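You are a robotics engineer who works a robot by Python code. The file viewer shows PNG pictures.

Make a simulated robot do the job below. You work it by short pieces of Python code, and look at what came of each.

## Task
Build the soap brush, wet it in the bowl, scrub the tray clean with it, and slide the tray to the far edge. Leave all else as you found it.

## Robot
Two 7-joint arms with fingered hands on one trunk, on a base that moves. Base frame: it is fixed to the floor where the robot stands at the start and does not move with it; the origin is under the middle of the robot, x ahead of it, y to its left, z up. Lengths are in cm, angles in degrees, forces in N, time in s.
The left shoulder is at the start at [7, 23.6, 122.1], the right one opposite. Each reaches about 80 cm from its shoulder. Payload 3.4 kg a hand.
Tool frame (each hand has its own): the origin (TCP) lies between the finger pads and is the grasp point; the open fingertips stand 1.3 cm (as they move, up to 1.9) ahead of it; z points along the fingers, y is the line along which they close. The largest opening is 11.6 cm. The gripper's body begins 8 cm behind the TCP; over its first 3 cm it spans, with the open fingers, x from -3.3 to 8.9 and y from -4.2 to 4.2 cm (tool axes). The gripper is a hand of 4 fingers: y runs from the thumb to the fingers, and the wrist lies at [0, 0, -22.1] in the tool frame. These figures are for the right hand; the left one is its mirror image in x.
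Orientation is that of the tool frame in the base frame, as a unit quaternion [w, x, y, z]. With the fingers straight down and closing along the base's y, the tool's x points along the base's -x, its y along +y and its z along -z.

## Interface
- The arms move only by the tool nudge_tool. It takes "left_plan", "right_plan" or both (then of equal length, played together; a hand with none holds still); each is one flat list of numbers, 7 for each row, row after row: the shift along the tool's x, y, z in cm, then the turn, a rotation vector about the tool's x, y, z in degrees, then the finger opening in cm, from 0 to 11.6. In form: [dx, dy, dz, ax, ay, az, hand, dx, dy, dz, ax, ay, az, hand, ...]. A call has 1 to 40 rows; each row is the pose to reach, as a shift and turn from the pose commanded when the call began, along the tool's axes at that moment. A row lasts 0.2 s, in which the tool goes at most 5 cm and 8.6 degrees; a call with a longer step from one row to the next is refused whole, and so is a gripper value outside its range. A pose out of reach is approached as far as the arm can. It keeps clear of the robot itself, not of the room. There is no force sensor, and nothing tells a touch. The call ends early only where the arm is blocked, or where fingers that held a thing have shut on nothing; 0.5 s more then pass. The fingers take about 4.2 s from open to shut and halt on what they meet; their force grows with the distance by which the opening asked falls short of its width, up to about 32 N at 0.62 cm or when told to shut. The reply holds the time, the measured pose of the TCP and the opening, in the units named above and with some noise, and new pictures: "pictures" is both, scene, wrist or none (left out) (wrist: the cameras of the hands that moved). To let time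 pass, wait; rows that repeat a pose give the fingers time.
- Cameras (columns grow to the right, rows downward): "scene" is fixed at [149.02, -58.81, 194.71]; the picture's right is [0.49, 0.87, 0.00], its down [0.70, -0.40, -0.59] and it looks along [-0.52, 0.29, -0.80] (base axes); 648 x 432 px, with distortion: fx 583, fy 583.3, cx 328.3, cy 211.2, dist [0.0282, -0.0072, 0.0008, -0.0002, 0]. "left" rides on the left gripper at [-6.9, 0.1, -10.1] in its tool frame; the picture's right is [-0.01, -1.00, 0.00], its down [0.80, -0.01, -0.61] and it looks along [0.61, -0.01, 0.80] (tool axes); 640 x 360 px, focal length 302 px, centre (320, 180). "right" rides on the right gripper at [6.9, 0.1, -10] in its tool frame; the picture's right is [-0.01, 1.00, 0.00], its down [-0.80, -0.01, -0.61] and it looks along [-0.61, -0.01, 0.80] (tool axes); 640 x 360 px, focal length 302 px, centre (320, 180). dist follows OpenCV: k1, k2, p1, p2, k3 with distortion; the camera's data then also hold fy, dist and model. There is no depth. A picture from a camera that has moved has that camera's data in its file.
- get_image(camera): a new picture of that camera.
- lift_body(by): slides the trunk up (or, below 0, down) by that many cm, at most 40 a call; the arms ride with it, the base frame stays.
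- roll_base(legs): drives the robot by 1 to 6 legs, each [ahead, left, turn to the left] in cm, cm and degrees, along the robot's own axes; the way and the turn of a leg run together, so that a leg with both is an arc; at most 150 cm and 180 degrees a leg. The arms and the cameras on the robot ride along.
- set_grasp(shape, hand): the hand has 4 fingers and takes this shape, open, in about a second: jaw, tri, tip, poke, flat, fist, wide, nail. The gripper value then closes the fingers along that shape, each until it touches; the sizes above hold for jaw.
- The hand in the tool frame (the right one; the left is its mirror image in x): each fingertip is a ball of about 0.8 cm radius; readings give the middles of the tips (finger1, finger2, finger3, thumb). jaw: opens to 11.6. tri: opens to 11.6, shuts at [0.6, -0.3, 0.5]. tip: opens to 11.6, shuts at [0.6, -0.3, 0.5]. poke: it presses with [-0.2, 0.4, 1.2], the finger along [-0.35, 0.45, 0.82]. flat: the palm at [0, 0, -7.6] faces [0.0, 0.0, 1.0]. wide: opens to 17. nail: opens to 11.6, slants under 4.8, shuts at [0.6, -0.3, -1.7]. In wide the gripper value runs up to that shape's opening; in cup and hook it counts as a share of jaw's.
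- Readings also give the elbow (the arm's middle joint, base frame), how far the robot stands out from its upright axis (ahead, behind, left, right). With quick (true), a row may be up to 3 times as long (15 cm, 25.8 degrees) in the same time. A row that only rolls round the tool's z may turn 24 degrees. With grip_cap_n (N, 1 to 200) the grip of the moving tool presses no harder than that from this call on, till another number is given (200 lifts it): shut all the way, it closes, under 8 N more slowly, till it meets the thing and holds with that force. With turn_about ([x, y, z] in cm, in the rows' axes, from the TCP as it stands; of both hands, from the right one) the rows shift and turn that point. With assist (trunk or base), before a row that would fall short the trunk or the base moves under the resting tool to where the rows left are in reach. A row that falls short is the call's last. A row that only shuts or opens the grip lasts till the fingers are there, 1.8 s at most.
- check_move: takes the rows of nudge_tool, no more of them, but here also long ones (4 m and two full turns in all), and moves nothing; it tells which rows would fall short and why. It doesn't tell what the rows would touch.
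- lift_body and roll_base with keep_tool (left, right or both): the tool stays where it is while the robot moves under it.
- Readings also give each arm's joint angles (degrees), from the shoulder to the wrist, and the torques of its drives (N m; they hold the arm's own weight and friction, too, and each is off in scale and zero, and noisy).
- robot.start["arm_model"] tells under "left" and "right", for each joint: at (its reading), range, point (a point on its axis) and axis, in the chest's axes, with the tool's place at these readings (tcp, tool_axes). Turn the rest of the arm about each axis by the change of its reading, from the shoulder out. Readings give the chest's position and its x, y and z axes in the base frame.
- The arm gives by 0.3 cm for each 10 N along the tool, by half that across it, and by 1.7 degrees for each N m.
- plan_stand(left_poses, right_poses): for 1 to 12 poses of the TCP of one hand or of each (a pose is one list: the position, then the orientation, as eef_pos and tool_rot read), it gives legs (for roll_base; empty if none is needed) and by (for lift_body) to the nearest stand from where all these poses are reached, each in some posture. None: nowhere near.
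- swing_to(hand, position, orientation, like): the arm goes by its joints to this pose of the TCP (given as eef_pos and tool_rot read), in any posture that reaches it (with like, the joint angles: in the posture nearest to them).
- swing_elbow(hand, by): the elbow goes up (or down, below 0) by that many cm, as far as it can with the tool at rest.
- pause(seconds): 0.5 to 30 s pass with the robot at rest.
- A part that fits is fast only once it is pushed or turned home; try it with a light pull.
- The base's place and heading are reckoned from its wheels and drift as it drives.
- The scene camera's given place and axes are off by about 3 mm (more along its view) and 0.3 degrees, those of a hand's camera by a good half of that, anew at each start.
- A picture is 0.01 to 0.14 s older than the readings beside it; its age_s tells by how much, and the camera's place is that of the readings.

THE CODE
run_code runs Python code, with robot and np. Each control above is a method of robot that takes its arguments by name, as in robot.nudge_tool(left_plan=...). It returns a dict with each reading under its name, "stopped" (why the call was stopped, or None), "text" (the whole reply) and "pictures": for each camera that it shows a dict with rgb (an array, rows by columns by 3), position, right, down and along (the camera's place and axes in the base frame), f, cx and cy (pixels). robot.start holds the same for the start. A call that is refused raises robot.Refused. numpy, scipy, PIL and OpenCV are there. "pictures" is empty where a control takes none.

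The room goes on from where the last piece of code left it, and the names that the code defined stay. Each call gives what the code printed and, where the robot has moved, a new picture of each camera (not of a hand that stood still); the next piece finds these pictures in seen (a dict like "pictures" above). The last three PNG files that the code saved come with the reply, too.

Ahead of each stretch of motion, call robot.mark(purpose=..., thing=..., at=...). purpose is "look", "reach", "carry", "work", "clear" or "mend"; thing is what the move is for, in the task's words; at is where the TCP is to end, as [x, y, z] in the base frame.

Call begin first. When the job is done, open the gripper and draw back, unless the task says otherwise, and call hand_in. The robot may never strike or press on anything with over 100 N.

Request:
begin()

```text
The code runs in /workdir/runs/start0.
t: 0.0
left_eef_pos: [51.44, 34.87, 87.79]
left_tool_rot: [-0.001, 0.0, 1.0, 0.0]
left_opening: 11.59
left_shape: jaw
left_fingertips: [[-1.94, 6.56, 0.47], [1.92, 6.63, 0.48], [1.93, -6.62, 0.51], [-1.9, -6.6, 0.51]]
left_joint angles: [49.8, 52.7, -53.6, 82.4, -113.2, 89.3, -67.8]
left_joint torques: [10.45, 5.41, 6.41, 2.55, 0.03, -0.19, -0.08]
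left_elbow: [22.26, 44.35, 111.34]
right_eef_pos: [25.45, -36.33, 92.35]
right_tool_rot: [-0.002, 0.0, 1.0, -0.001]
right_opening: 11.57
right_shape: jaw
right_fingertips: [[1.86, 6.57, 0.56], [-1.96, 6.65, 0.54], [-1.86, -6.64, 0.45], [1.89, -6.55, 0.46]]
right_joint angles: [6.8, 126.4, -41.7, 144.0, 89.1, -42.5, -51.6]
right_joint torques: [3.35, 8.07, 3.19, -0.07, -0.01, 0.09, 0.01]
right_elbow: [7.54, -46.63, 137.07]
trunk travel left (down, up): [-72.8, 21.2]
robot x, y, heading: [-0.06, -0.15, -0.1]
stands out: [61.0, 26.3, 51.2, 54.2]
chest position: [0.29, -0.02, 122.11]
chest axes: [[1.0, 0.0, -0.0019], [0.0, 1.0, 0.0001], [0.0019, -0.0001, 1.0]]
at 0 s; pictures: scene, right, left
```

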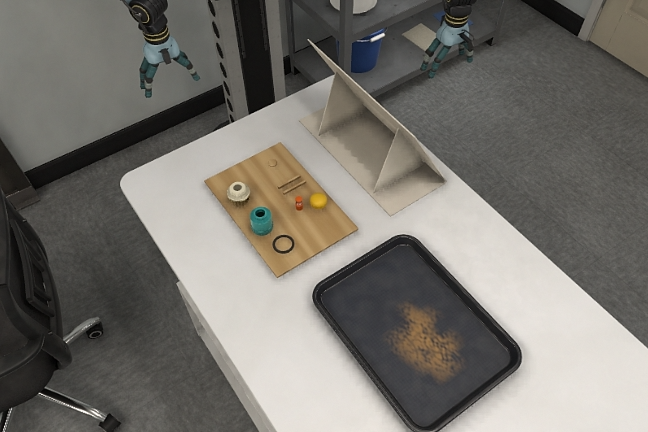

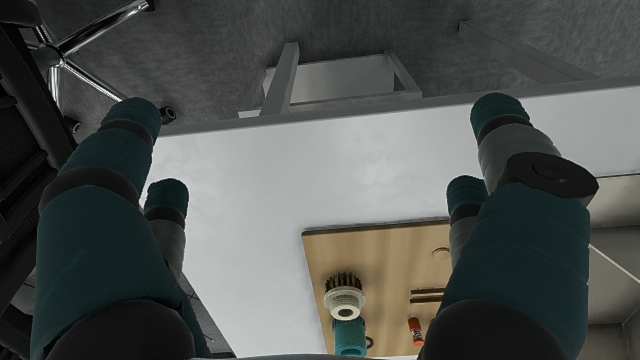

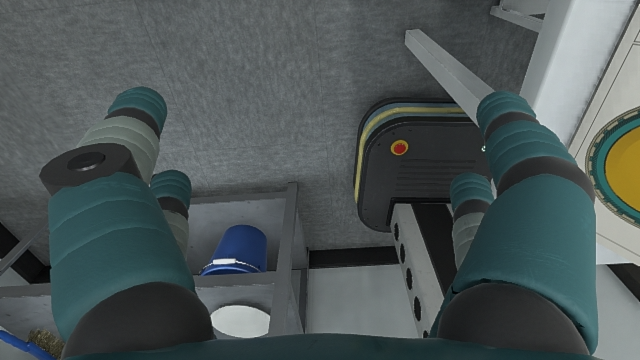

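```python
from PIL import Image
import cv2
print(robot.start.keys())
P=robot.start['pictures']
for k,v in P.items():
    print(k,{a:(b if a!='rgb' else b.shape) for a,b in v.items()})
def save(rgb,name,box=None,s=3):
    im=Image.fromarray(rgb)
    if box: im=im.crop(box)
    im=im.resize((int(im.width*s),int(im.height*s)),Image.BICUBIC)
    im.save(name)
save(P['scene']['rgb'],'a.png',(190,130,370,290),6)
save(P['scene']['rgb'],'b.png',None,2)
save(P['right']['rgb'],'c.png',(280,200,480,360),6)
print(robot.start['arm_model'])
print(robot.start['text'])
```

```text
dict_keys(['stopped', 'text', 't', 'left_eef_pos', 'left_tool_rot', 'left_opening', 'left_shape', 'left_fingertips', 'left_joint angles', 'left_joint torques', 'left_elbow', 'right_eef_pos', 'right_tool_rot', 'right_opening', 'right_shape', 'right_fingertips', 'right_joint angles', 'right_joint torques', 'right_elbow', 'trunk travel left (down, up)', 'robot x, y, heading', 'stands out', 'chest position', 'chest axes', 'pictures', 'arm_model'])
scene {'position': array([149.02, -58.81, 194.71]), 'right': array([0.493 , 0.8701, 0.    ]), 'down': array([ 0.6998, -0.3965, -0.5941]), 'along': array([-0.5169,  0.2929, -0.8044]), 'f': 583.0, 'cx': 328.3, 'cy': 211.2, 'fy': 583.3, 'dist': array([ 0.0282, -0.0072,  0.0008, -0.0002,  0.    ]), 'model': 'radial', 'age_s': 0.045, 'rgb': (432, 648, 3)}
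right {'position': array([ 18.47, -36.35, 102.45]), 'right': array([ 9.400e-03,  9.999e-01, -8.000e-04]), 'down': array([ 0.7962, -0.007 ,  0.6051]), 'along': array([ 0.6051, -0.0063, -0.7961]), 'f': 301.8, 'cx': 320.0, 'cy': 180.0, 'age_s': 0.038, 'rgb': (360, 640, 3)}
left {'position': array([58.45, 35.04, 97.93]), 'right': array([ 8.9e-03, -1.0e+00, -8.0e-04]), 'down': array([-0.7951, -0.0076,  0.6065]), 'along': array([-0.6065, -0.0048, -0.7951]), 'f': 301.8, 'cx': 320.0, 'cy': 180.0, 'age_s': 0.052, 'rgb': (360, 640, 3)}
{'left': {'at': [49.79, 52.7, -53.56, 82.38, -113.16, 89.3, -67.77], 'range': [[-66.0, 170.0], [-23.0, 147.0], [-147.0, 147.0], [2.0, 144.0], [-164.0, 164.0], [-115.0, 115.0], [-172.0, 172.0]], 'point': [[6.76, 16.93, 0.02], [6.76, 23.62, 0.02], [10.57, 30.15, -3.18], [21.94, 43.98, -10.54], [31.92, 42.76, -11.76], [51.03, 34.96, -11.96], [51.04, 34.96, -17.46]], 'axis': [[0.0, -1.0, 0.0001], [0.6441, 0.0001, 0.765], [-0.4635, -0.7954, 0.3904], [-0.1567, -0.36, -0.9197], [-0.9259, 0.3777, 0.0099], [0.3777, 0.9259, 0.0009], [-0.0026, 0.0001, 1.0]], 'slides': [False, False, False, False, False, False, False], 'tcp': [51.09, 34.96, -34.1], 'tool_axes': [[-1.0, -0.0006, -0.0026], [-0.0006, 1.0, -0.0001], [0.0026, -0.0001, -1.0]]}, 'right': {'at': [6.78, 126.41, -41.69, 143.99, 89.05, -42.49, -51.6], 'range': [[-66.0, 170.0], [-23.0, 147.0], [-147.0, 147.0], [2.0, 144.0], [-164.0, 164.0], [-115.0, 115.0], [-172.0, 172.0]], 'point': [[6.76, -16.9, 0.02], [6.76, -23.59, 0.02], [6.18, -30.2, 4.86], [7.13, -46.73, 14.88], [14.03, -44.94, 7.69], [25.0, -36.3, -7.51], [25.01, -36.29, -13.01]], 'axis': [[0.0, -1.0, 0.0001], [-0.9928, 0.0, -0.12], [-0.0712, -0.8047, 0.5894], [0.5882, 0.4433, 0.6764], [0.5312, 0.4188, -0.7365], [0.6194, -0.7851, 0.0004], [0.0013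, 0.0006, -1.0]], 'slides': [False, False, False, False, False, False, False], 'tcp': [25.03, -36.28, -29.65], 'tool_axes': [[-1.0, 0.0023, -0.0013], [0.0023, 1.0, 0.0006], [0.0013, 0.0006, -1.0]]}}
t: 0.0
left_eef_pos: [51.44, 34.87, 87.79]
left_tool_rot: [-0.001, 0.0, 1.0, 0.0]
left_opening: 11.59
left_shape: jaw
left_fingertips: [[-1.94, 6.56, 0.47], [1.92, 6.63, 0.48], [1.93, -6.62, 0.51], [-1.9, -6.6, 0.51]]
left_joint angles: [49.8, 52.7, -53.6, 82.4, -113.2, 89.3, -67.8]
left_joint torques: [10.45, 5.41, 6.41, 2.55, 0.03, -0.19, -0.08]
left_elbow: [22.26, 44.35, 111.34]
right_eef_pos: [25.45, -36.33, 92.35]
right_tool_rot: [-0.002, 0.0, 1.0, -0.001]
right_opening: 11.57
right_shape: jaw
right_fingertips: [[1.86, 6.57, 0.56], [-1.96, 6.65, 0.54], [-1.86, -6.64, 0.45], [1.89, -6.55, 0.46]]
right_joint angles: [6.8, 126.4, -41.7, 144.0, 89.1, -42.5, -51.6]
right_joint torques: [3.35, 8.07, 3.19, -0.07, -0.01, 0.09, 0.01]
right_elbow: [7.54, -46.63, 137.07]
trunk travel left (down, up): [-72.8, 21.2]
robot x, y, heading: [-0.06, -0.15, -0.1]
stands out: [61.0, 26.3, 51.2, 54.2]
chest position: [0.29, -0.02, 122.11]
chest axes: [[1.0, 0.0, -0.0019], [0.0, 1.0, 0.0001], [0.0019, -0.0001, 1.0]]
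at 0 s; pictures: a.png, b.png, c.png
```

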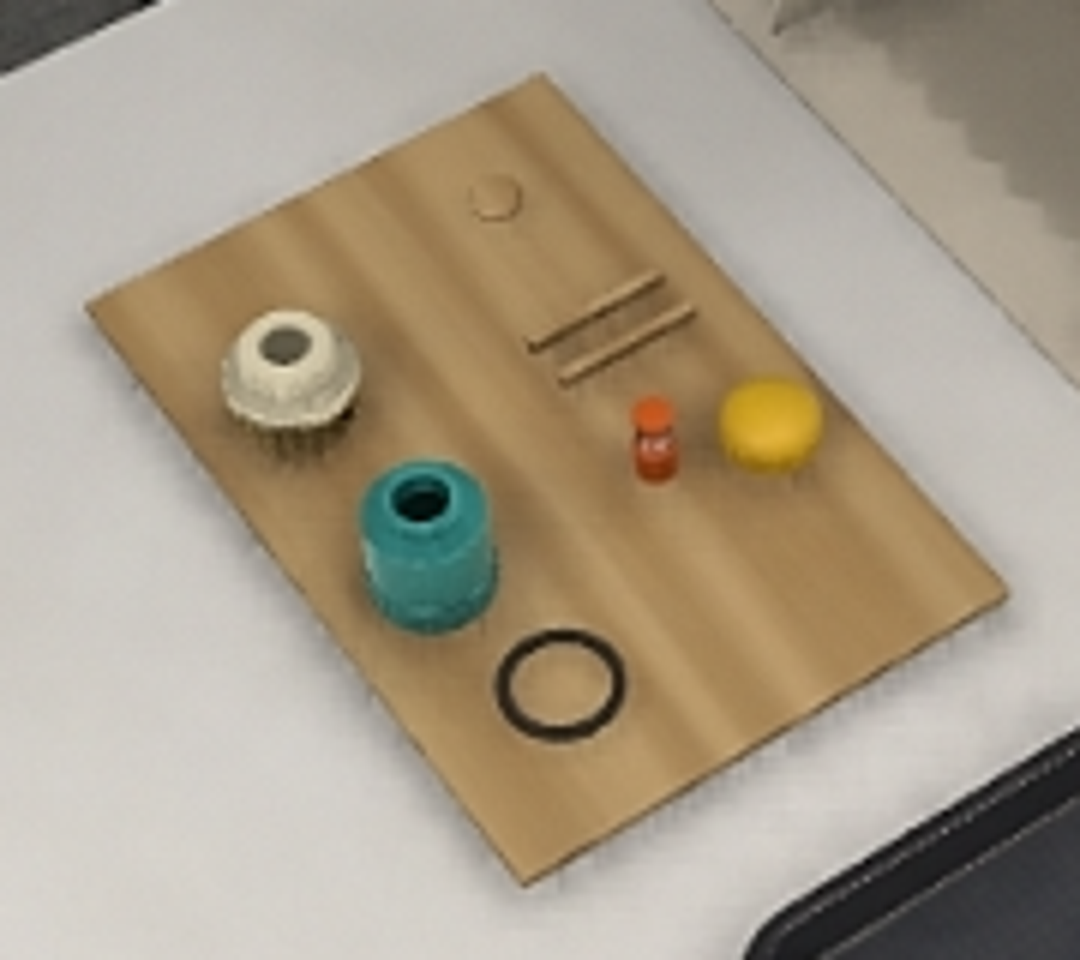

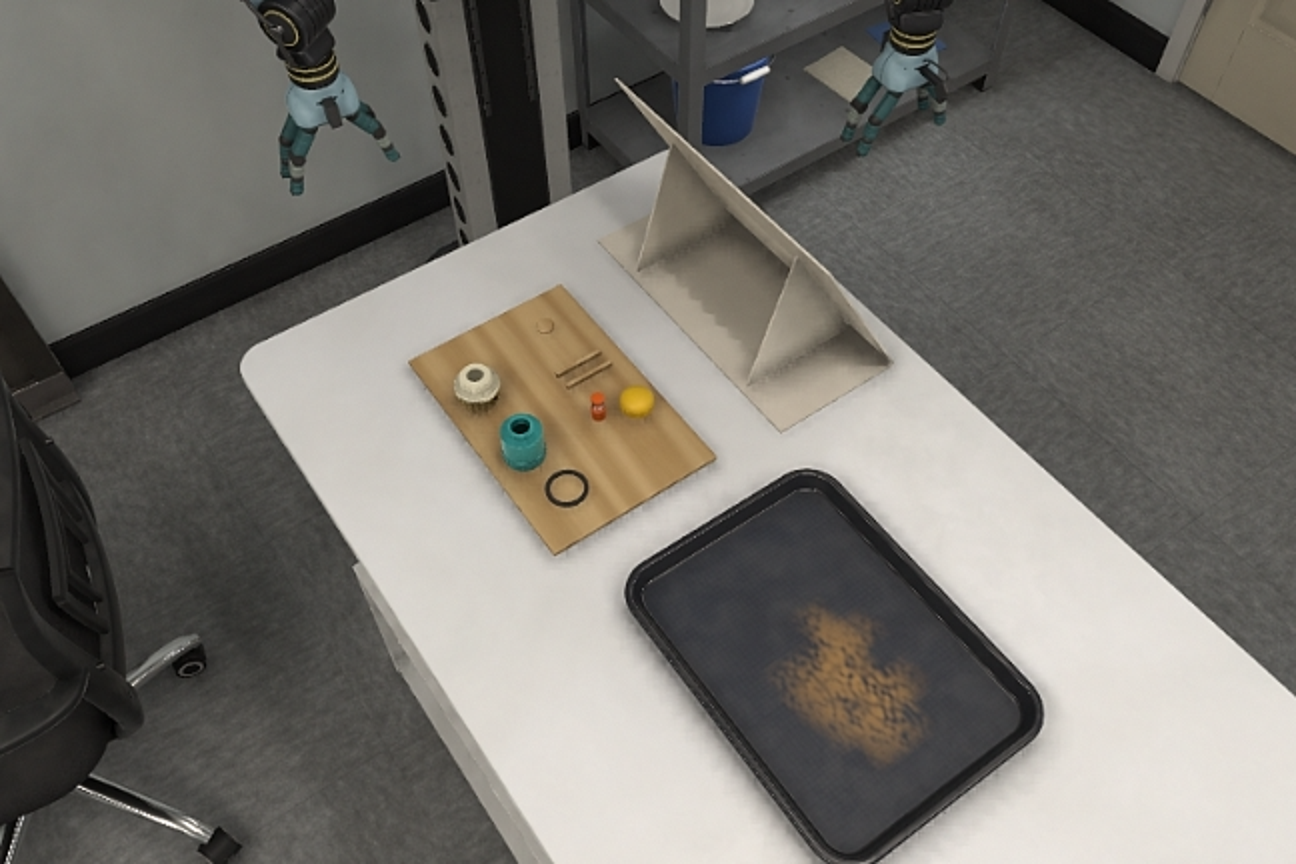

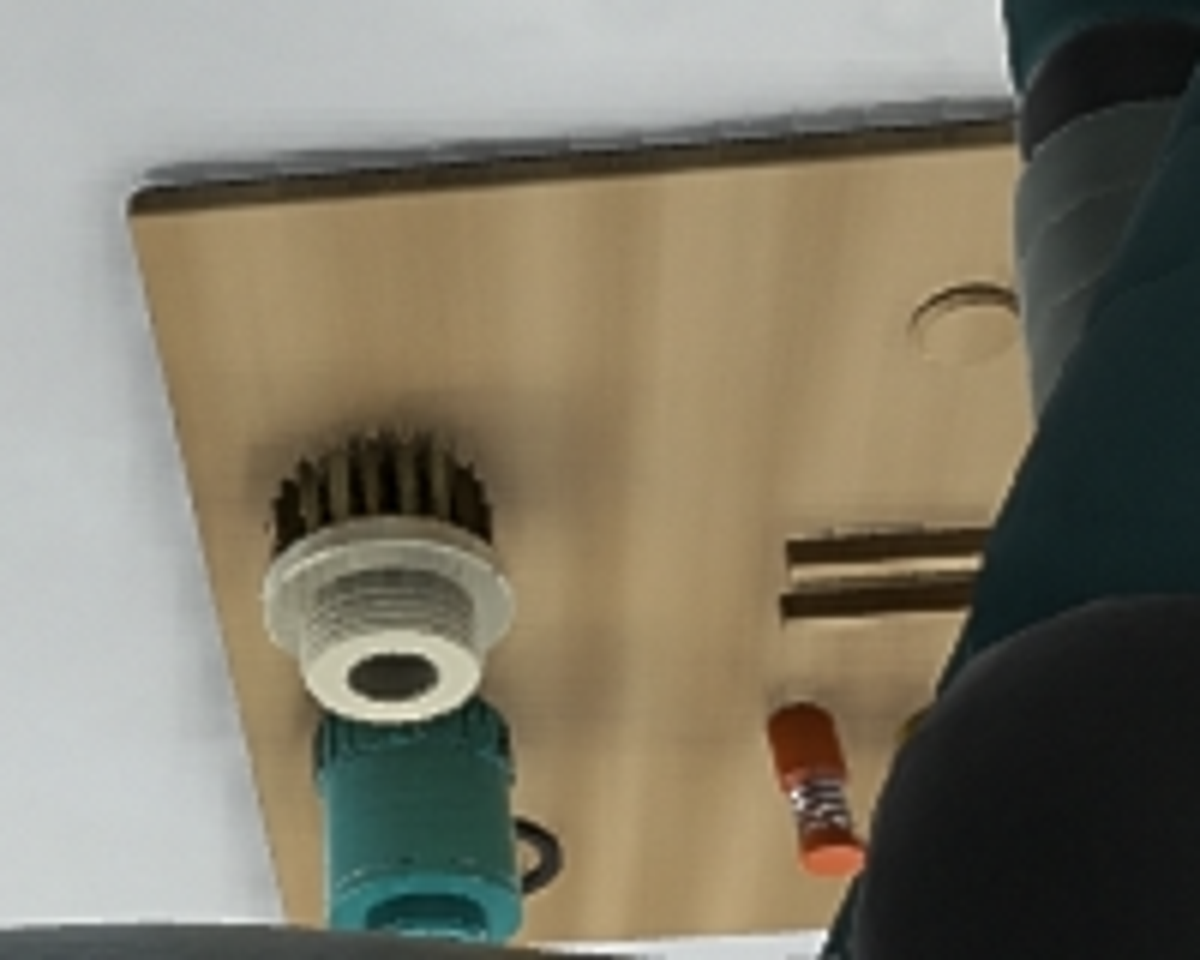

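```python
from scipy.spatial.transform import Rotation as R
def ray(c,u,v):
    if 'dist' in c and c.get('dist') is not None:
        K=np.array([[c['f'],0,c['cx']],[0,c.get('fy',c['f']),c['cy']],[0,0,1]])
        x,y=cv2.undistortPoints(np.array([[[u,v]]],float),K,np.array(c['dist'],float))[0,0]
    else:
        x=(u-c['cx'])/c['f'];y=(v-c['cy'])/c['f']
    d=x*np.array(c['right'])+y*np.array(c['down'])+np.array(c['along'])
    return np.array(c['position'],float),d/np.linalg.norm(d)
def onz(c,u,v,z):
    o,d=ray(c,u,v);return o+d*(z-o[2])/d[2]
def proj(c,p):
    p=np.atleast_2d(np.array(p,float))-c['position']
    X=np.stack([p@c['right'],p@c['down'],p@c['along']],1)
    if 'dist' in c and c.get('dist') is not None:
        K=np.array([[c['f'],0,c['cx']],[0,c.get('fy',c['f']),c['cy']],[0,0,1]])
        return cv2.projectPoints(X,np.zeros(3),np.zeros(3),K,np.array(c['dist'],float))[0].reshape(-1,2)
    return np.stack([c['cx']+c['f']*X[:,0]/X[:,2],c['cy']+c['f']*X[:,1]/X[:,2]],1)
def tri(*obs):
    A=np.zeros((3,3));b=np.zeros(3);rs=[]
    for c,u,v in obs:
        o,d=ray(c,u,v);M=np.eye(3)-np.outer(d,d);A+=M;b+=M@o;rs.append((o,M))
    p=np.linalg.solve(A,b)
    return p,[round(float(np.linalg.norm(M@(p-o))),2) for o,M in rs]
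np.set_printoptions(precision=2,suppress=True)
S0,R0,L0=P['scene'],P['right'],P['left']
print('board corner',tri((S0,190+85/6,130+305/6),(R0,280+130/6,200+217/6)))
print('head top',tri((S0,190+285/6,130+346/6),(R0,280+393/6,200+676/6)))
print('valve top',tri((S0,190+654/6,130+412/6),(R0,280+833/6,200+858/6)))
print('body top',tri((S0,190+421/6,130+497/6),(R0,280+427/6,200+922/6)))
print('disc',tri((S0,190+496/6,130+196/6),(R0,280+970/6,200+330/6)))
save(L0['rgb'],'a.png',None,2)
save(R0['rgb'],'b.png',None,2)
```

```text
board corner (array([ 47.83, -39.03,  75.79]), [0.02, 0.02])
head top (array([ 58.01, -33.33,  80.5 ]), [0.09, 0.09])
valve top (array([ 68.22, -21.28,  79.9 ]), [0.15, 0.15])
body top (array([ 68.51, -32.03,  81.37]), [0.05, 0.05])
disc (array([ 51.24, -20.48,  76.15]), [0.18, 0.18])
at 0 s; pictures: a.png, b.png
```

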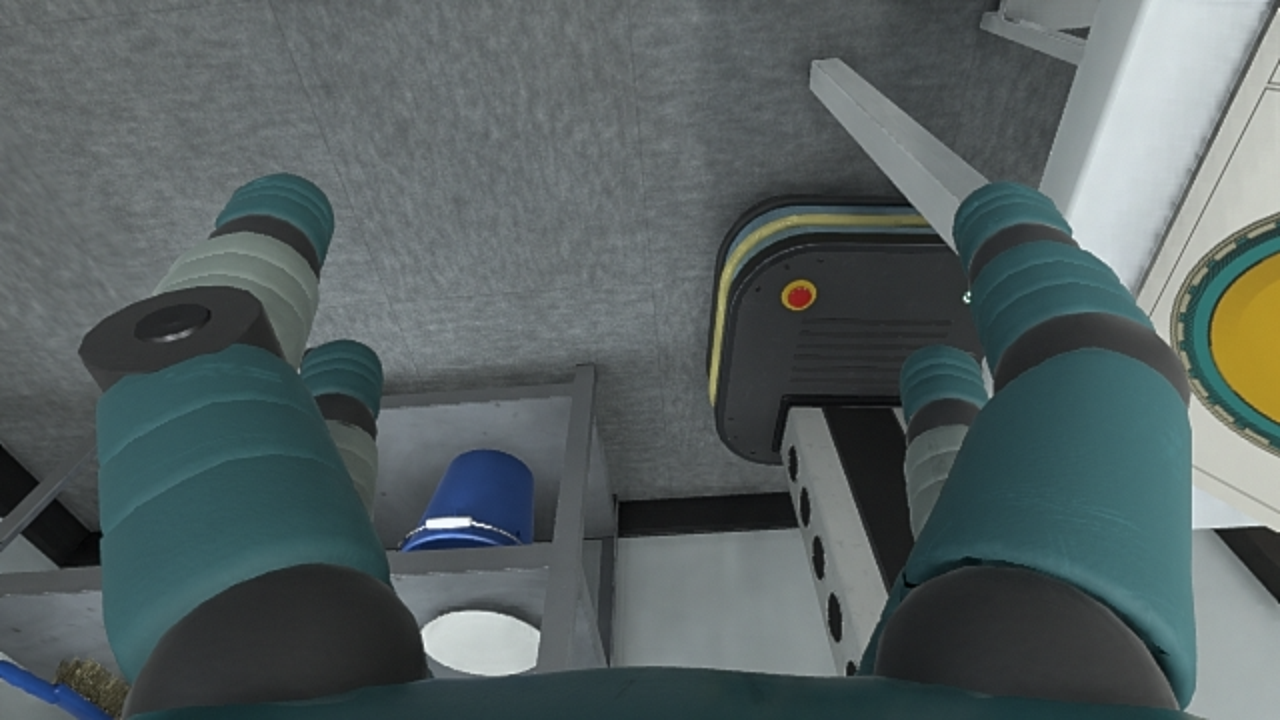

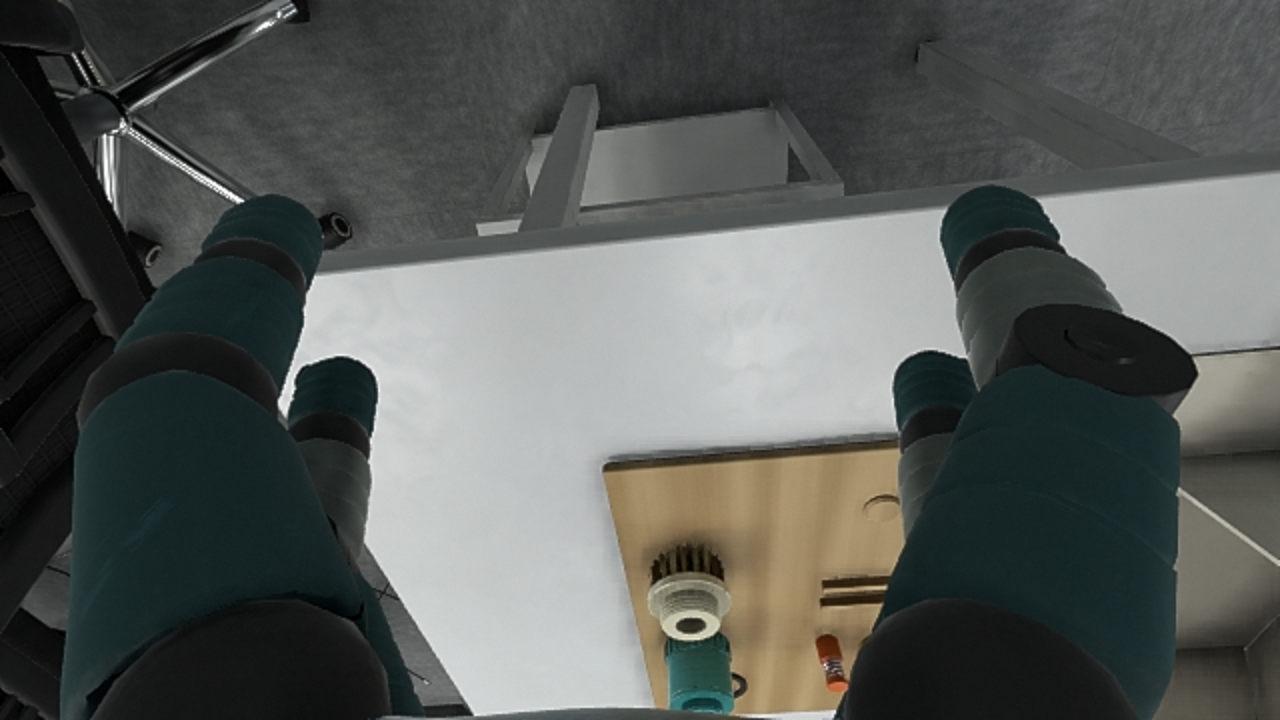

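```python
from PIL import ImageDraw
def ortho(c,z,x0,x1,y0,y1,s,name,grid=10):
    # image up = +x, image left = +y
    xs=np.arange(x1,x0,-1/s);ys=np.arange(y1,y0,-1/s)
    X,Y=np.meshgrid(xs,ys,indexing='ij')
    pts=np.stack([X.ravel(),Y.ravel(),np.full(X.size,z)],1)
    p=pts-c['position']
    a=p@c['along'];x=p@c['right']/a;y=p@c['down']/a
    if c.get('dist') is not None:
        k1,k2,p1,p2,k3=c['dist'];r2=x*x+y*y;f=1+k1*r2+k2*r2*r2
        x,y=x*f+2*p1*x*y+p2*(r2+2*x*x),y*f+p1*(r2+2*y*y)+2*p2*x*y
    u=c['cx']+c['f']*x;v=c['cy']+c.get('fy',c['f'])*y
    u[a<=0]=-10
    im=cv2.remap(c['rgb'],u.reshape(X.shape).astype(np.float32),v.reshape(X.shape).astype(np.float32),cv2.INTER_CUBIC)
    im=Image.fromarray(im);d=ImageDraw.Draw(im,'RGBA')
    for gx in np.arange(np.ceil(x0/grid)*grid,x1,grid):
        d.line([(0,(x1-gx)*s),(im.width,(x1-gx)*s)],fill=(255,0,0,70));d.text((2,(x1-gx)*s),'%g'%gx,fill=(255,0,0))
    for gy in np.arange(np.ceil(y0/grid)*grid,y1,grid):
        d.line([((y1-gy)*s,0),((y1-gy)*s,im.height)],fill=(255,0,0,70));d.text(((y1-gy)*s+2,2),'%g'%gy,fill=(255,0,0))
    im.save(name)
ortho(S0,75,10,160,-90,50,7,'a.png')
```

```text
at 0 s; pictures: a.png
```

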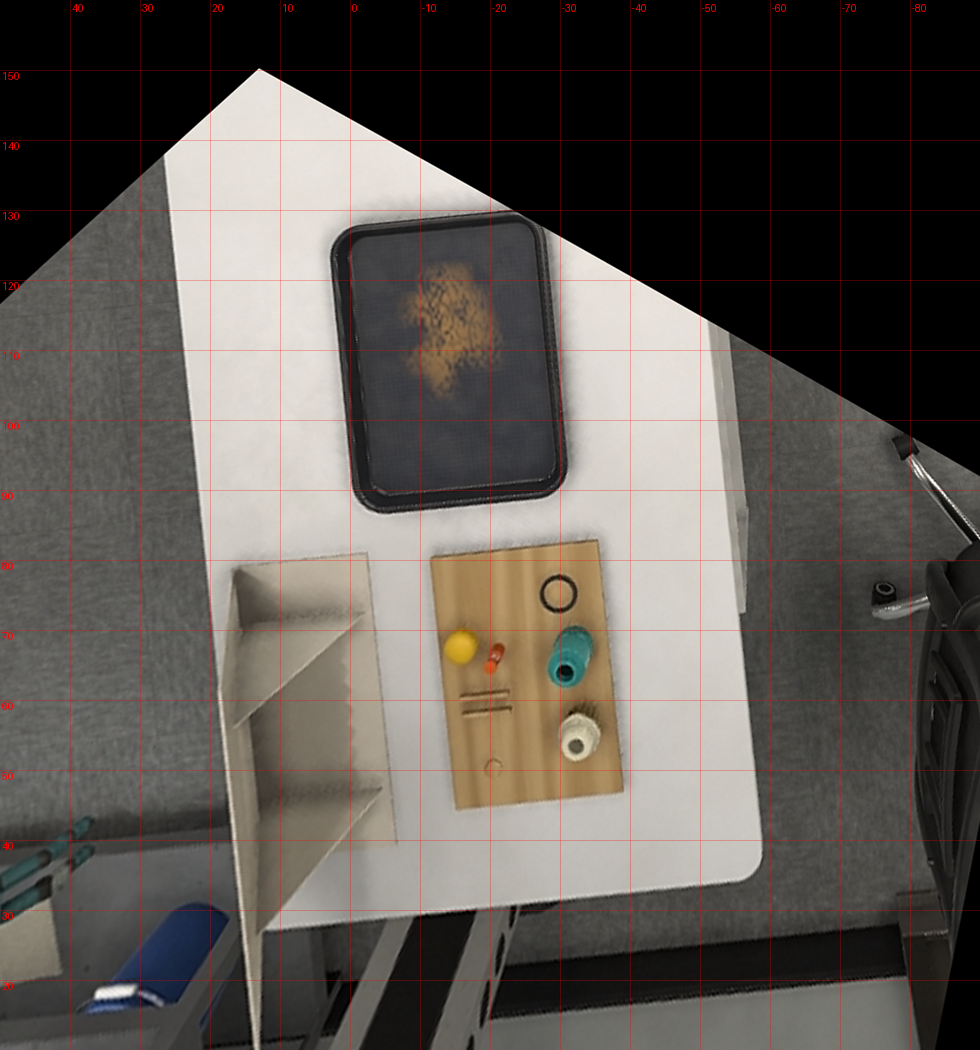

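```python
save(S0['rgb'],'a.png',(280,0,520,230),5)
w=np.array([41.5,4.5,0]);w/=np.linalg.norm(w)
o,d=ray(S0,308,39.5);t=((np.array([37.3,12,75])-o)@w)/(d@w);print(o+t*d)
for z in (0,20,40,60,75): print(z,onz(L0,240,322,z),onz(L0,235,268,z))
print(tri((S0,353,4),(L0,240,322)),tri((S0,377,37),(L0,224,262)))
help(robot.check_move)
print([m for m in dir(robot) if not m.startswith('_')])
```

```text
[ 38.85  -2.33 100.9 ]
0 [-130.47   84.38    0.  ] [-74.79  78.56   0.  ]
20 [-91.89  74.3   20.  ] [-47.58  69.67  20.  ]
40 [-53.31  64.23  40.  ] [-20.37  60.78  40.  ]
60 [-14.72  54.15  60.  ] [ 6.85 51.89 60.  ]
75 [14.21 46.59 75.  ] [27.25 45.23 75.  ]
(array([-37.19,  59.38,  47.25]), [1.22, 1.22]) (array([-32.08,  69.17,  28.77]), [0.04, 0.04])
Help on function call in module __main__:

call(**given)

['Refused', 'start']
at 0 s; pictures: a.png
```

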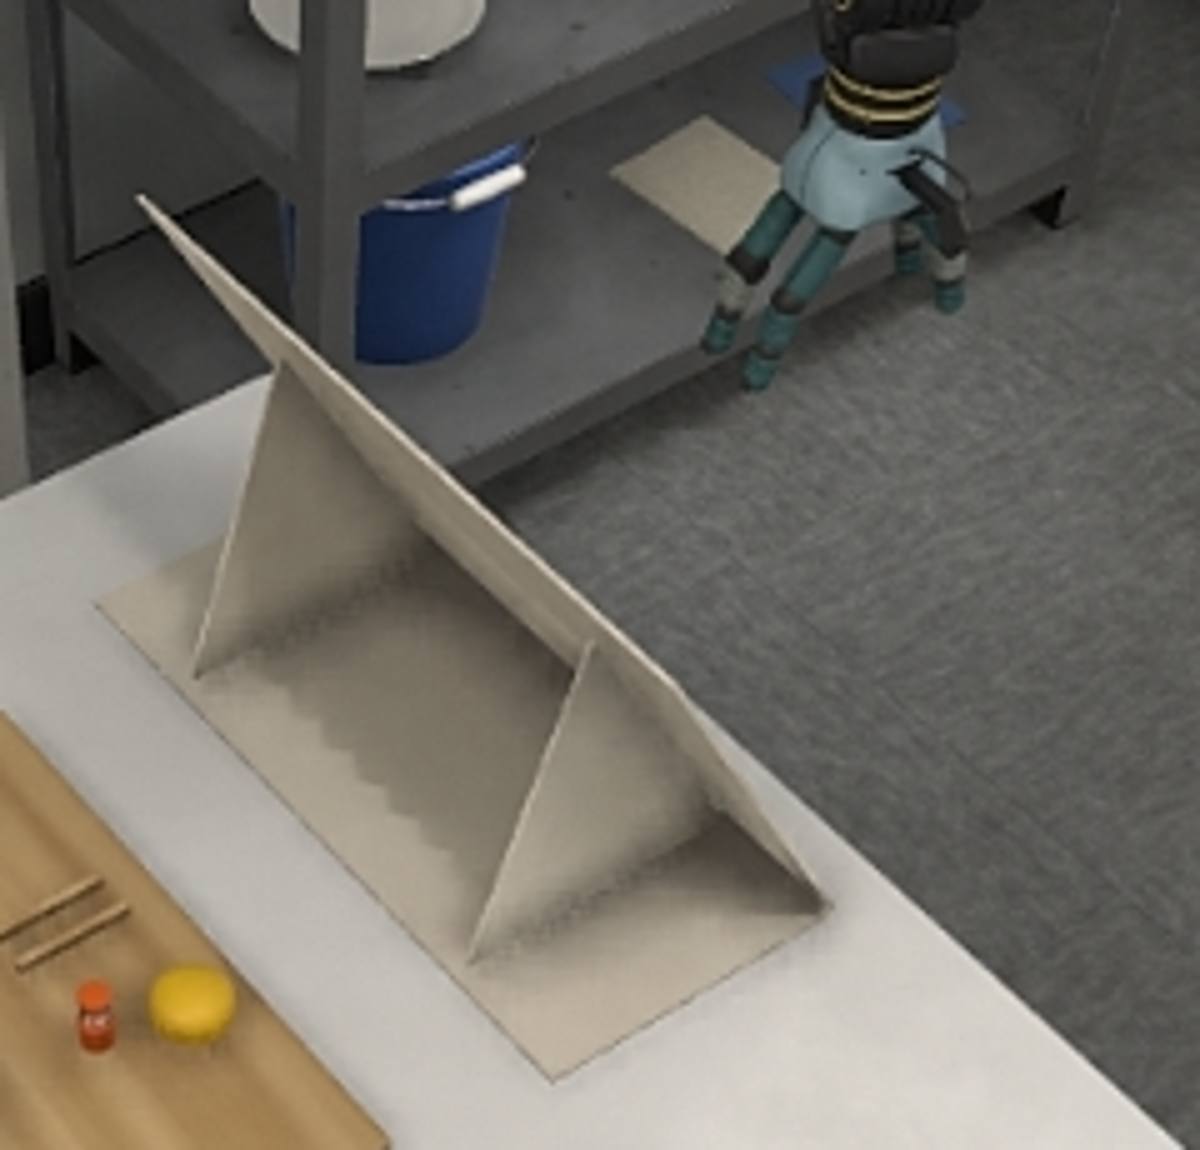

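```python
from scipy.spatial.transform import Slerp
def q2R(q): return R.from_quat([q[1],q[2],q[3],q[0]])
def R2q(r):
    q=r.as_quat();return [float(q[3]),float(q[0]),float(q[1]),float(q[2])]
last=robot.start
CMD={}
def sync(h,r=None):
    r=r or last
    CMD[h]=[np.array(r[h+'_eef_pos'],float),q2R(r[h+'_tool_rot']),CMD[h][2] if h in CMD else 11.6]
sync('left');sync('right')
def rows_from(h,poses):
    p0,r0,_=CMD[h];out=[]
    for p,r,g in poses:
        out+=list(r0.inv().apply(np.array(p)-p0))+list((r0.inv()*r).as_rotvec(degrees=True))+[g]
    return [float(x) for x in out]
def interp(start,wps,v=4.0,w=7.5):
    # wps: list of (p,r,g[,v]); None keeps
    p0,r0,g0=start;out=[]
    for wp in wps:
        p,r,g=wp[:3];vv=wp[3] if len(wp)>3 else v
        p=p0 if p is None else np.array(p,float);r=r0 if r is None else r;g=g0 if g is None else g
        n=int(max(1,np.ceil(np.linalg.norm(p-p0)/vv-1e-6),np.ceil(np.degrees((r0.inv()*r).magnitude())/w-1e-6)))
        sl=Slerp([0,1],R.concatenate([r0,r]))
        for i in range(1,n+1):
            t=i/n;out.append((p0+(p-p0)*t,sl(t),g0+(g-g0)*t))
        p0,r0,g0=p,r,g
    return out
def show(r,h):
    print('t',r['t'],'stopped',r['stopped'],h,np.array(r[h+'_eef_pos']),r[h+'_tool_rot'],'open',r[h+'_opening'],'q',r[h+'_joint angles'],'tau',r[h+'_joint torques'],'elbow',r[h+'_elbow'])
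def play(h,poses,quiet=False,**kw):
    global last
    for i in range(0,len(poses),40):
        ch=poses[i:i+40]
        r=robot.nudge_tool(**{h+'_plan':rows_from(h,ch)},**kw);last=r
        CMD[h]=[np.array(ch[-1][0]),ch[-1][1],ch[-1][2]]
        if r['stopped']:
            print(r['text']);sync(h);break
    if not quiet: show(r,h)
    return r
def go(h,wps,v=4.0,w=7.5,**kw): return play(h,interp(CMD[h],wps,v,w),**kw)
def chk(h,wps):
    ps=interp(CMD[h],wps,8,20)
    r=robot.check_move(**{h+'_plan':rows_from(h,ps)});print(r['text'])
def toolR(z,y):
    z=np.array(z,float);z/=np.linalg.norm(z);y=np.array(y,float);y-=z*(y@z);y/=np.linalg.norm(y)
    return R.from_matrix(np.stack([np.cross(y,z),y,z],1))
DOWN=toolR([0,0,-1],[0,1,0])
def Rz(a): return R.from_euler('z',a,degrees=True)
Rl=Rz(96)*DOWN*R.from_euler('y',22,degrees=True)
print(Rl.apply([0.61,0,0.8]))
pl=np.array([55,40.5,108])-Rl.apply([-6.9,0.1,-10.1]);print(pl)
chk('left',[(pl,Rl,11.6)])
```

```text
[ 0.09 -0.86 -0.51]
[ 56.16  30.39 101.22]
every row is in reach
left fingertips at the last pose, as now bent (base frame): [[49.3, 31.3, 100.1], [49.7, 27.8, 101.5], [62.8, 29.2, 101.5], [62.4, 32.7, 100.1]]
at 0 s; pictures: scene
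```

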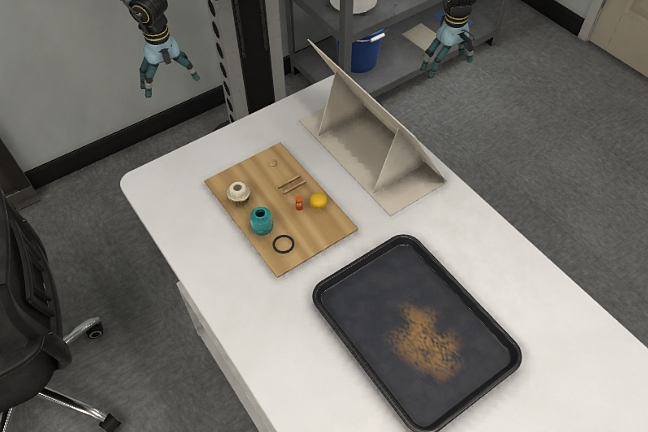

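```python
robot.mark(purpose="look",thing="instruction sheet of the soap brush",at=list(map(float,pl)))
r=go('left',[(pl,Rl,11.6)])
def pic(cam,n=1):
    cs=[robot.get_image(camera=cam)['pictures'][cam] for _ in range(n)]
    c=dict(cs[0]);c['rgb']=np.mean([x['rgb'] for x in cs],0).round().astype(np.uint8)
    for k in ('position','right','down','along'): c[k]=np.mean([x[k] for x in cs],0)
    return c
L1=pic('left',4)
save(L1['rgb'][::-1,::-1].copy(),'a.png',None,2.5)
```

```text
t 4.1 stopped None left [ 56.01  30.47 101.34] [0.127, 0.73, -0.656, 0.144] open 11.59 q [59.5, 45.5, -38.0, 71.3, -99.2, 100.7, 22.4] tau [11.44, 4.86, 5.92, 3.38, 0.36, -0.24, -0.07] elbow [25.91, 41.52, 113.71]
at 4 s; pictures: scene, left, a.png
```

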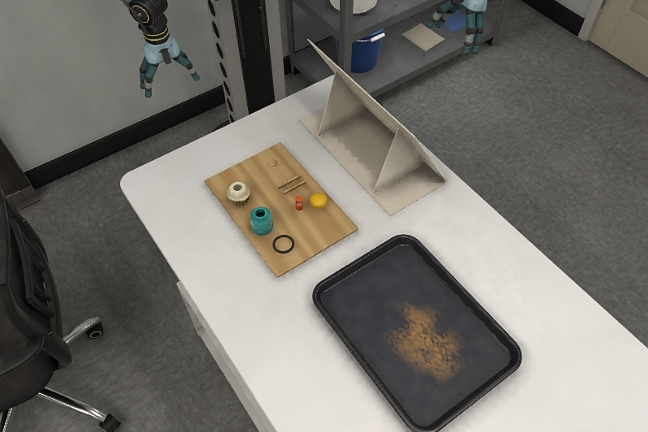

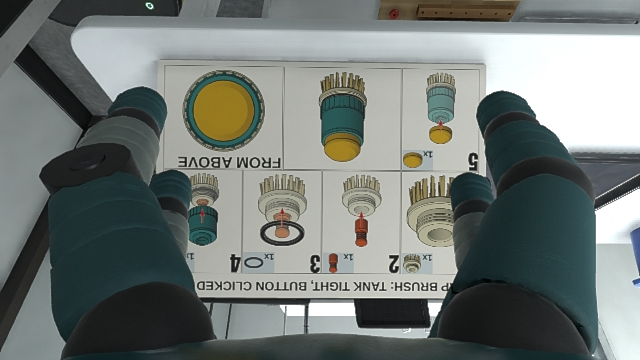

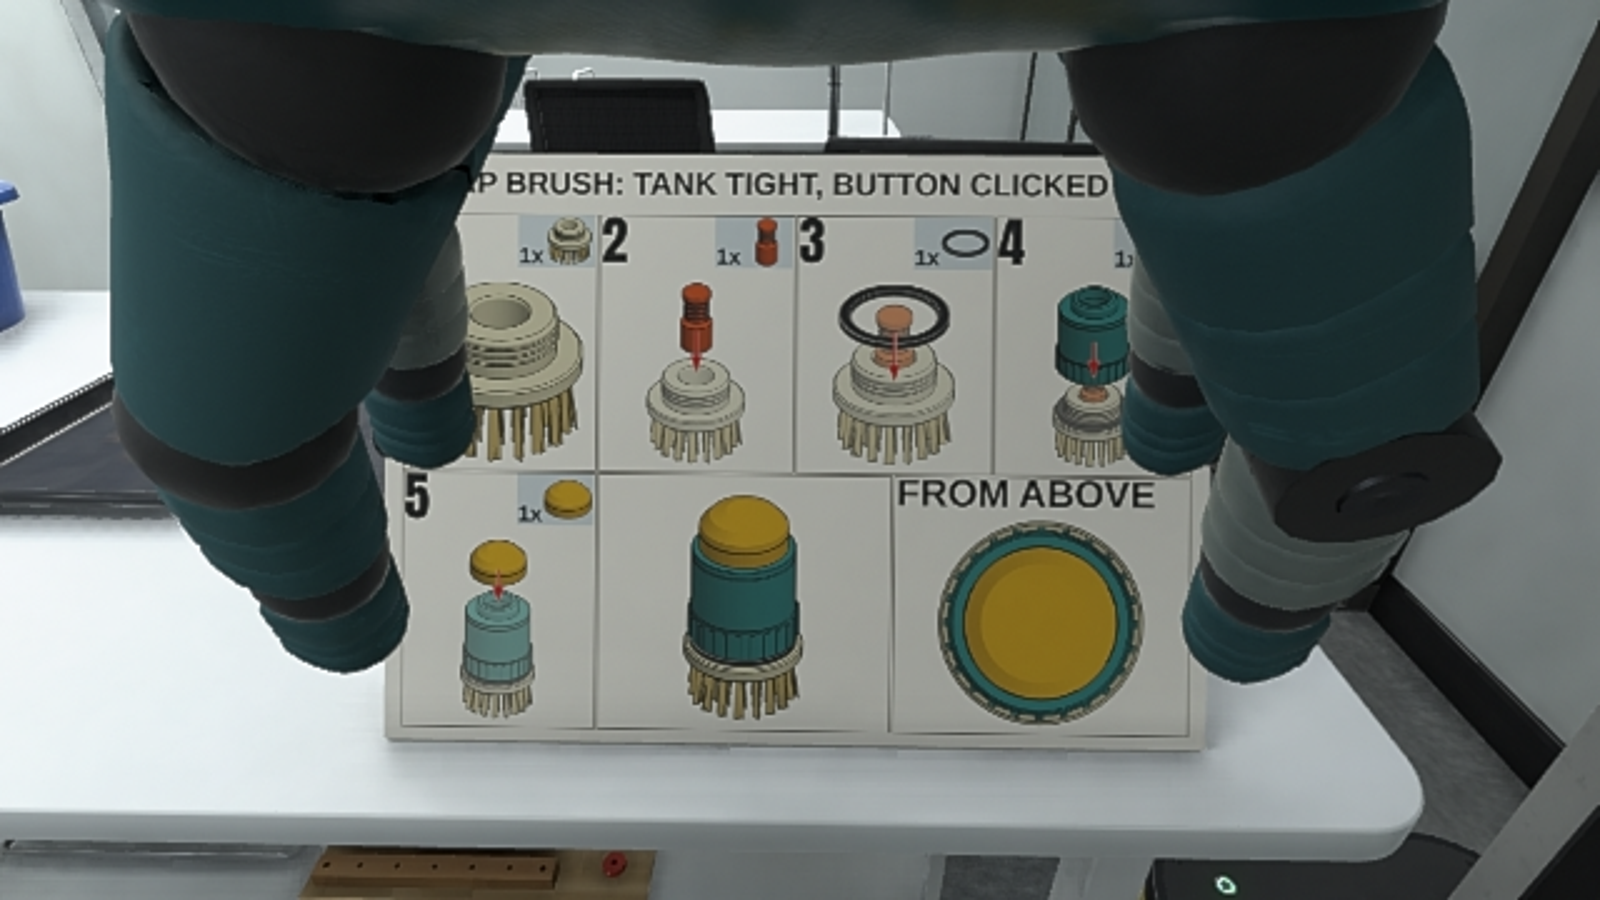

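```python
L1=pic('left',12)
f=L1['rgb'][::-1,::-1].copy()
save(f,'a.png',(150,55,490,305),4.5)
print('bowl base',onz(L1,639-9,359-129,75),onz(L1,639,359-132,75))
print('table far side', onz(L1,639-20,359-116,75))
S1=pic('scene',12);R1=pic('right',12)
save(S1['rgb'],'b.png',(215,150,345,265),10)
save(f,'c.png',(0,280,640,360),2.5)
print('legs',onz(R0,291,43,0),onz(R0,462,22,0),onz(L0,411,30,0))
print('base', onz(L0,355,190,25),onz(L0,400,98,25),onz(L0,470,102,25),onz(L0,380,232,25),onz(L0,420,203,25))
print('chair',onz(S0,96,336,0),onz(S0,108,430,0),onz(R0,168,110,0),onz(R0,150,5,0))
```

```text
bowl base [157.09 -34.07  75.  ] [157.31 -31.61  75.  ]
table far side [165.26 -45.13  75.  ]
legs [ 41.7  -45.84   0.  ] [36.2  6.7  0. ] [39.82  8.03  0.  ]
base [-1.   23.65 25.  ] [28.97 14.7  25.  ] [28.08 -3.24 25.  ] [-19.86  13.41  25.  ] [-6.21  2.26 25.  ]
chair [ 31.14 -87.26   0.  ] [ 65.19 -93.12   0.  ] [ 63.97 -91.98   0.  ] [ 30.81 -86.88   0.  ]
at 4 s; pictures: a.png, b.png, c.png
```

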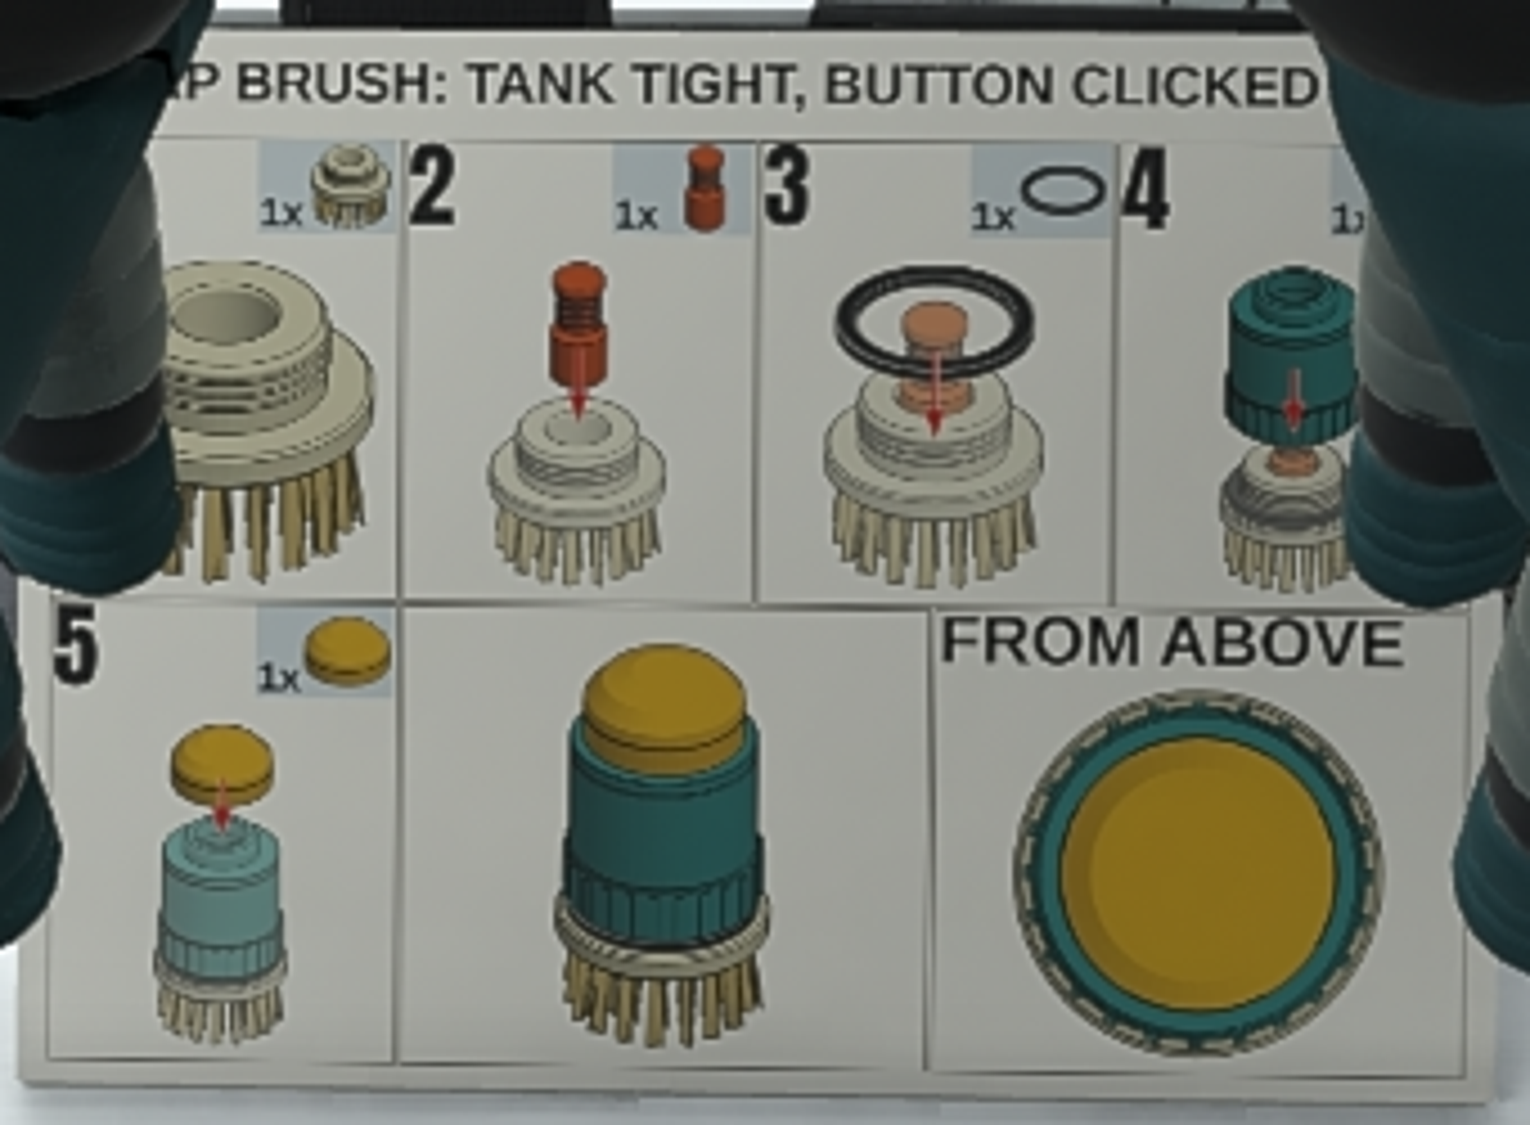

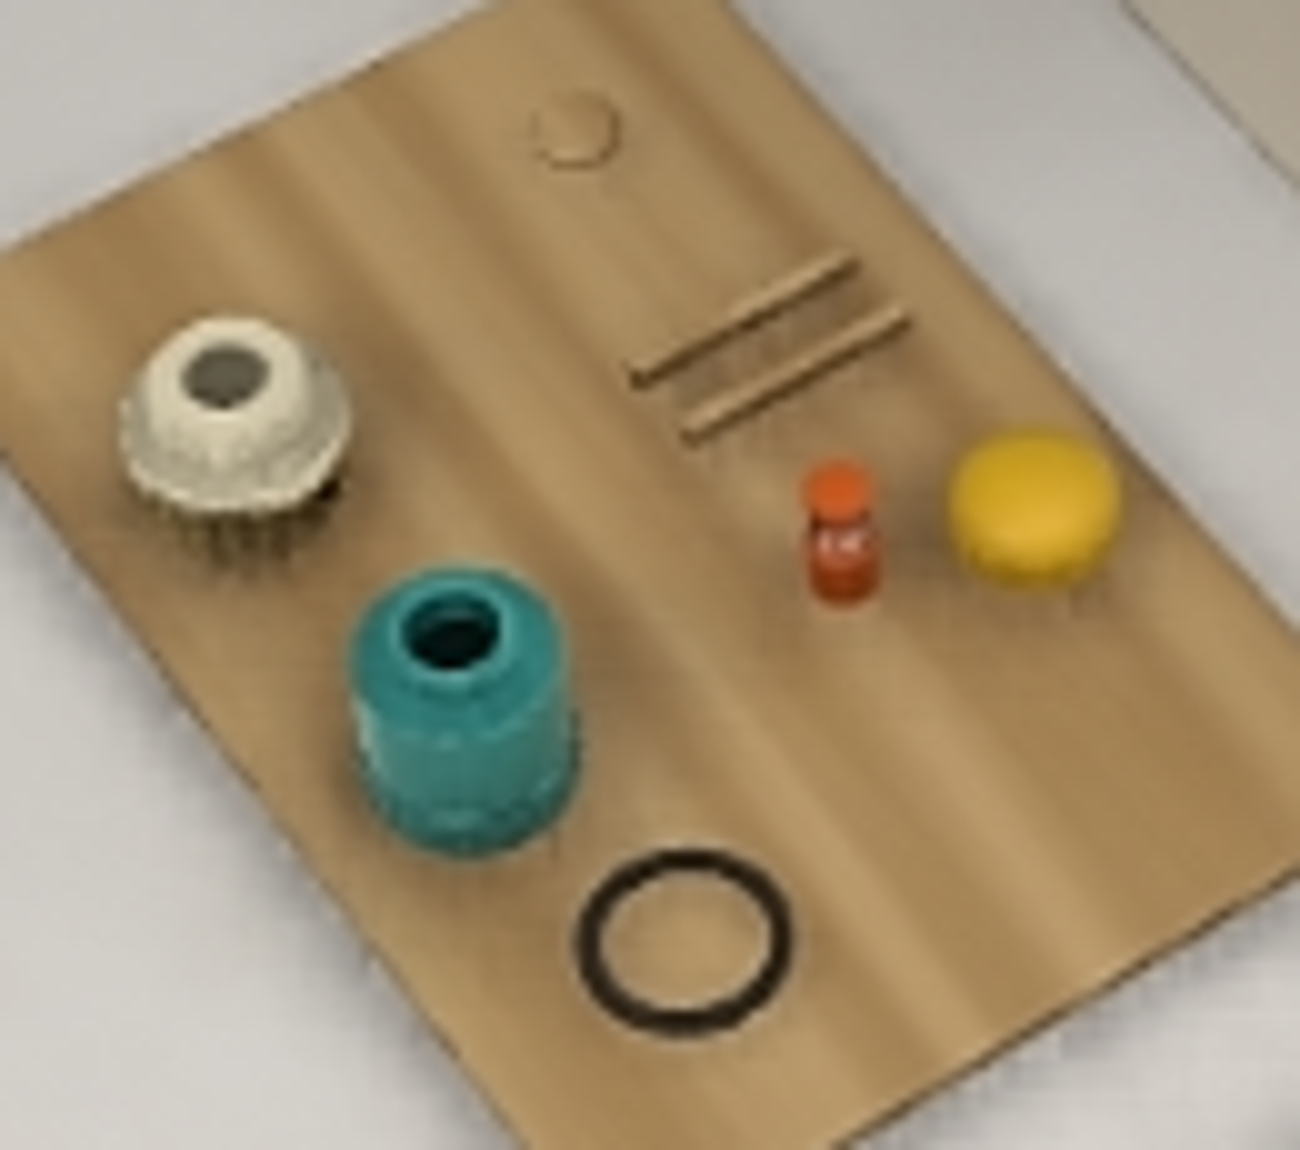

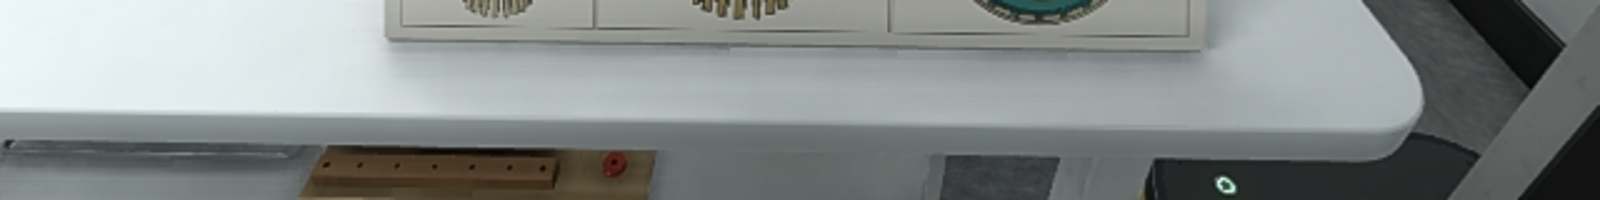

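```python
r=robot.get_image(camera='scene');print(r.keys());print(r['text'])
AM=robot.start['arm_model']
def fk(h,q,full=False):
    m=AM[h];Rm=np.eye(3);t=np.zeros(3);pts=[]
    for i in range(7):
        p=np.array(m['point'][i]);a=np.array(m['axis'][i]);a=a/np.linalg.norm(a)
        pts.append(Rm@p+t)
        Ri=R.from_rotvec(a*np.radians(q[i]-m['at'][i])).as_matrix()
        t=Rm@(p-Ri@p)+t;Rm=Rm@Ri
    tcp=Rm@np.array(m['tcp'])+t;ax=Rm@np.array(m['tool_axes']).T
    return (tcp,ax,pts) if full else (tcp,ax)
print(fk('left',last['left_joint angles']),q2R(last['left_tool_rot']).as_matrix())
save(R1['rgb'],'a.png',(230,0,640,140),3.5)
save(np.clip(S1['rgb']*2.0,0,255).astype(np.uint8),'b.png',(0,100,300,432),3)
save(L0['rgb'],'c.png',(330,0,560,260),4)
```

```text
dict_keys(['stopped', 'text', 'taken', 'pictures'])
taken
(array([ 55.71,  30.48, -20.55]), array([[ 0.09, -0.99,  0.05],
       [-0.92, -0.11, -0.37],
       [ 0.38, -0.01, -0.93]])) [[ 0.1  -0.99  0.04]
 [-0.92 -0.11 -0.37]
 [ 0.38 -0.   -0.93]]
at 4 s; pictures: a.png, b.png, c.png
```

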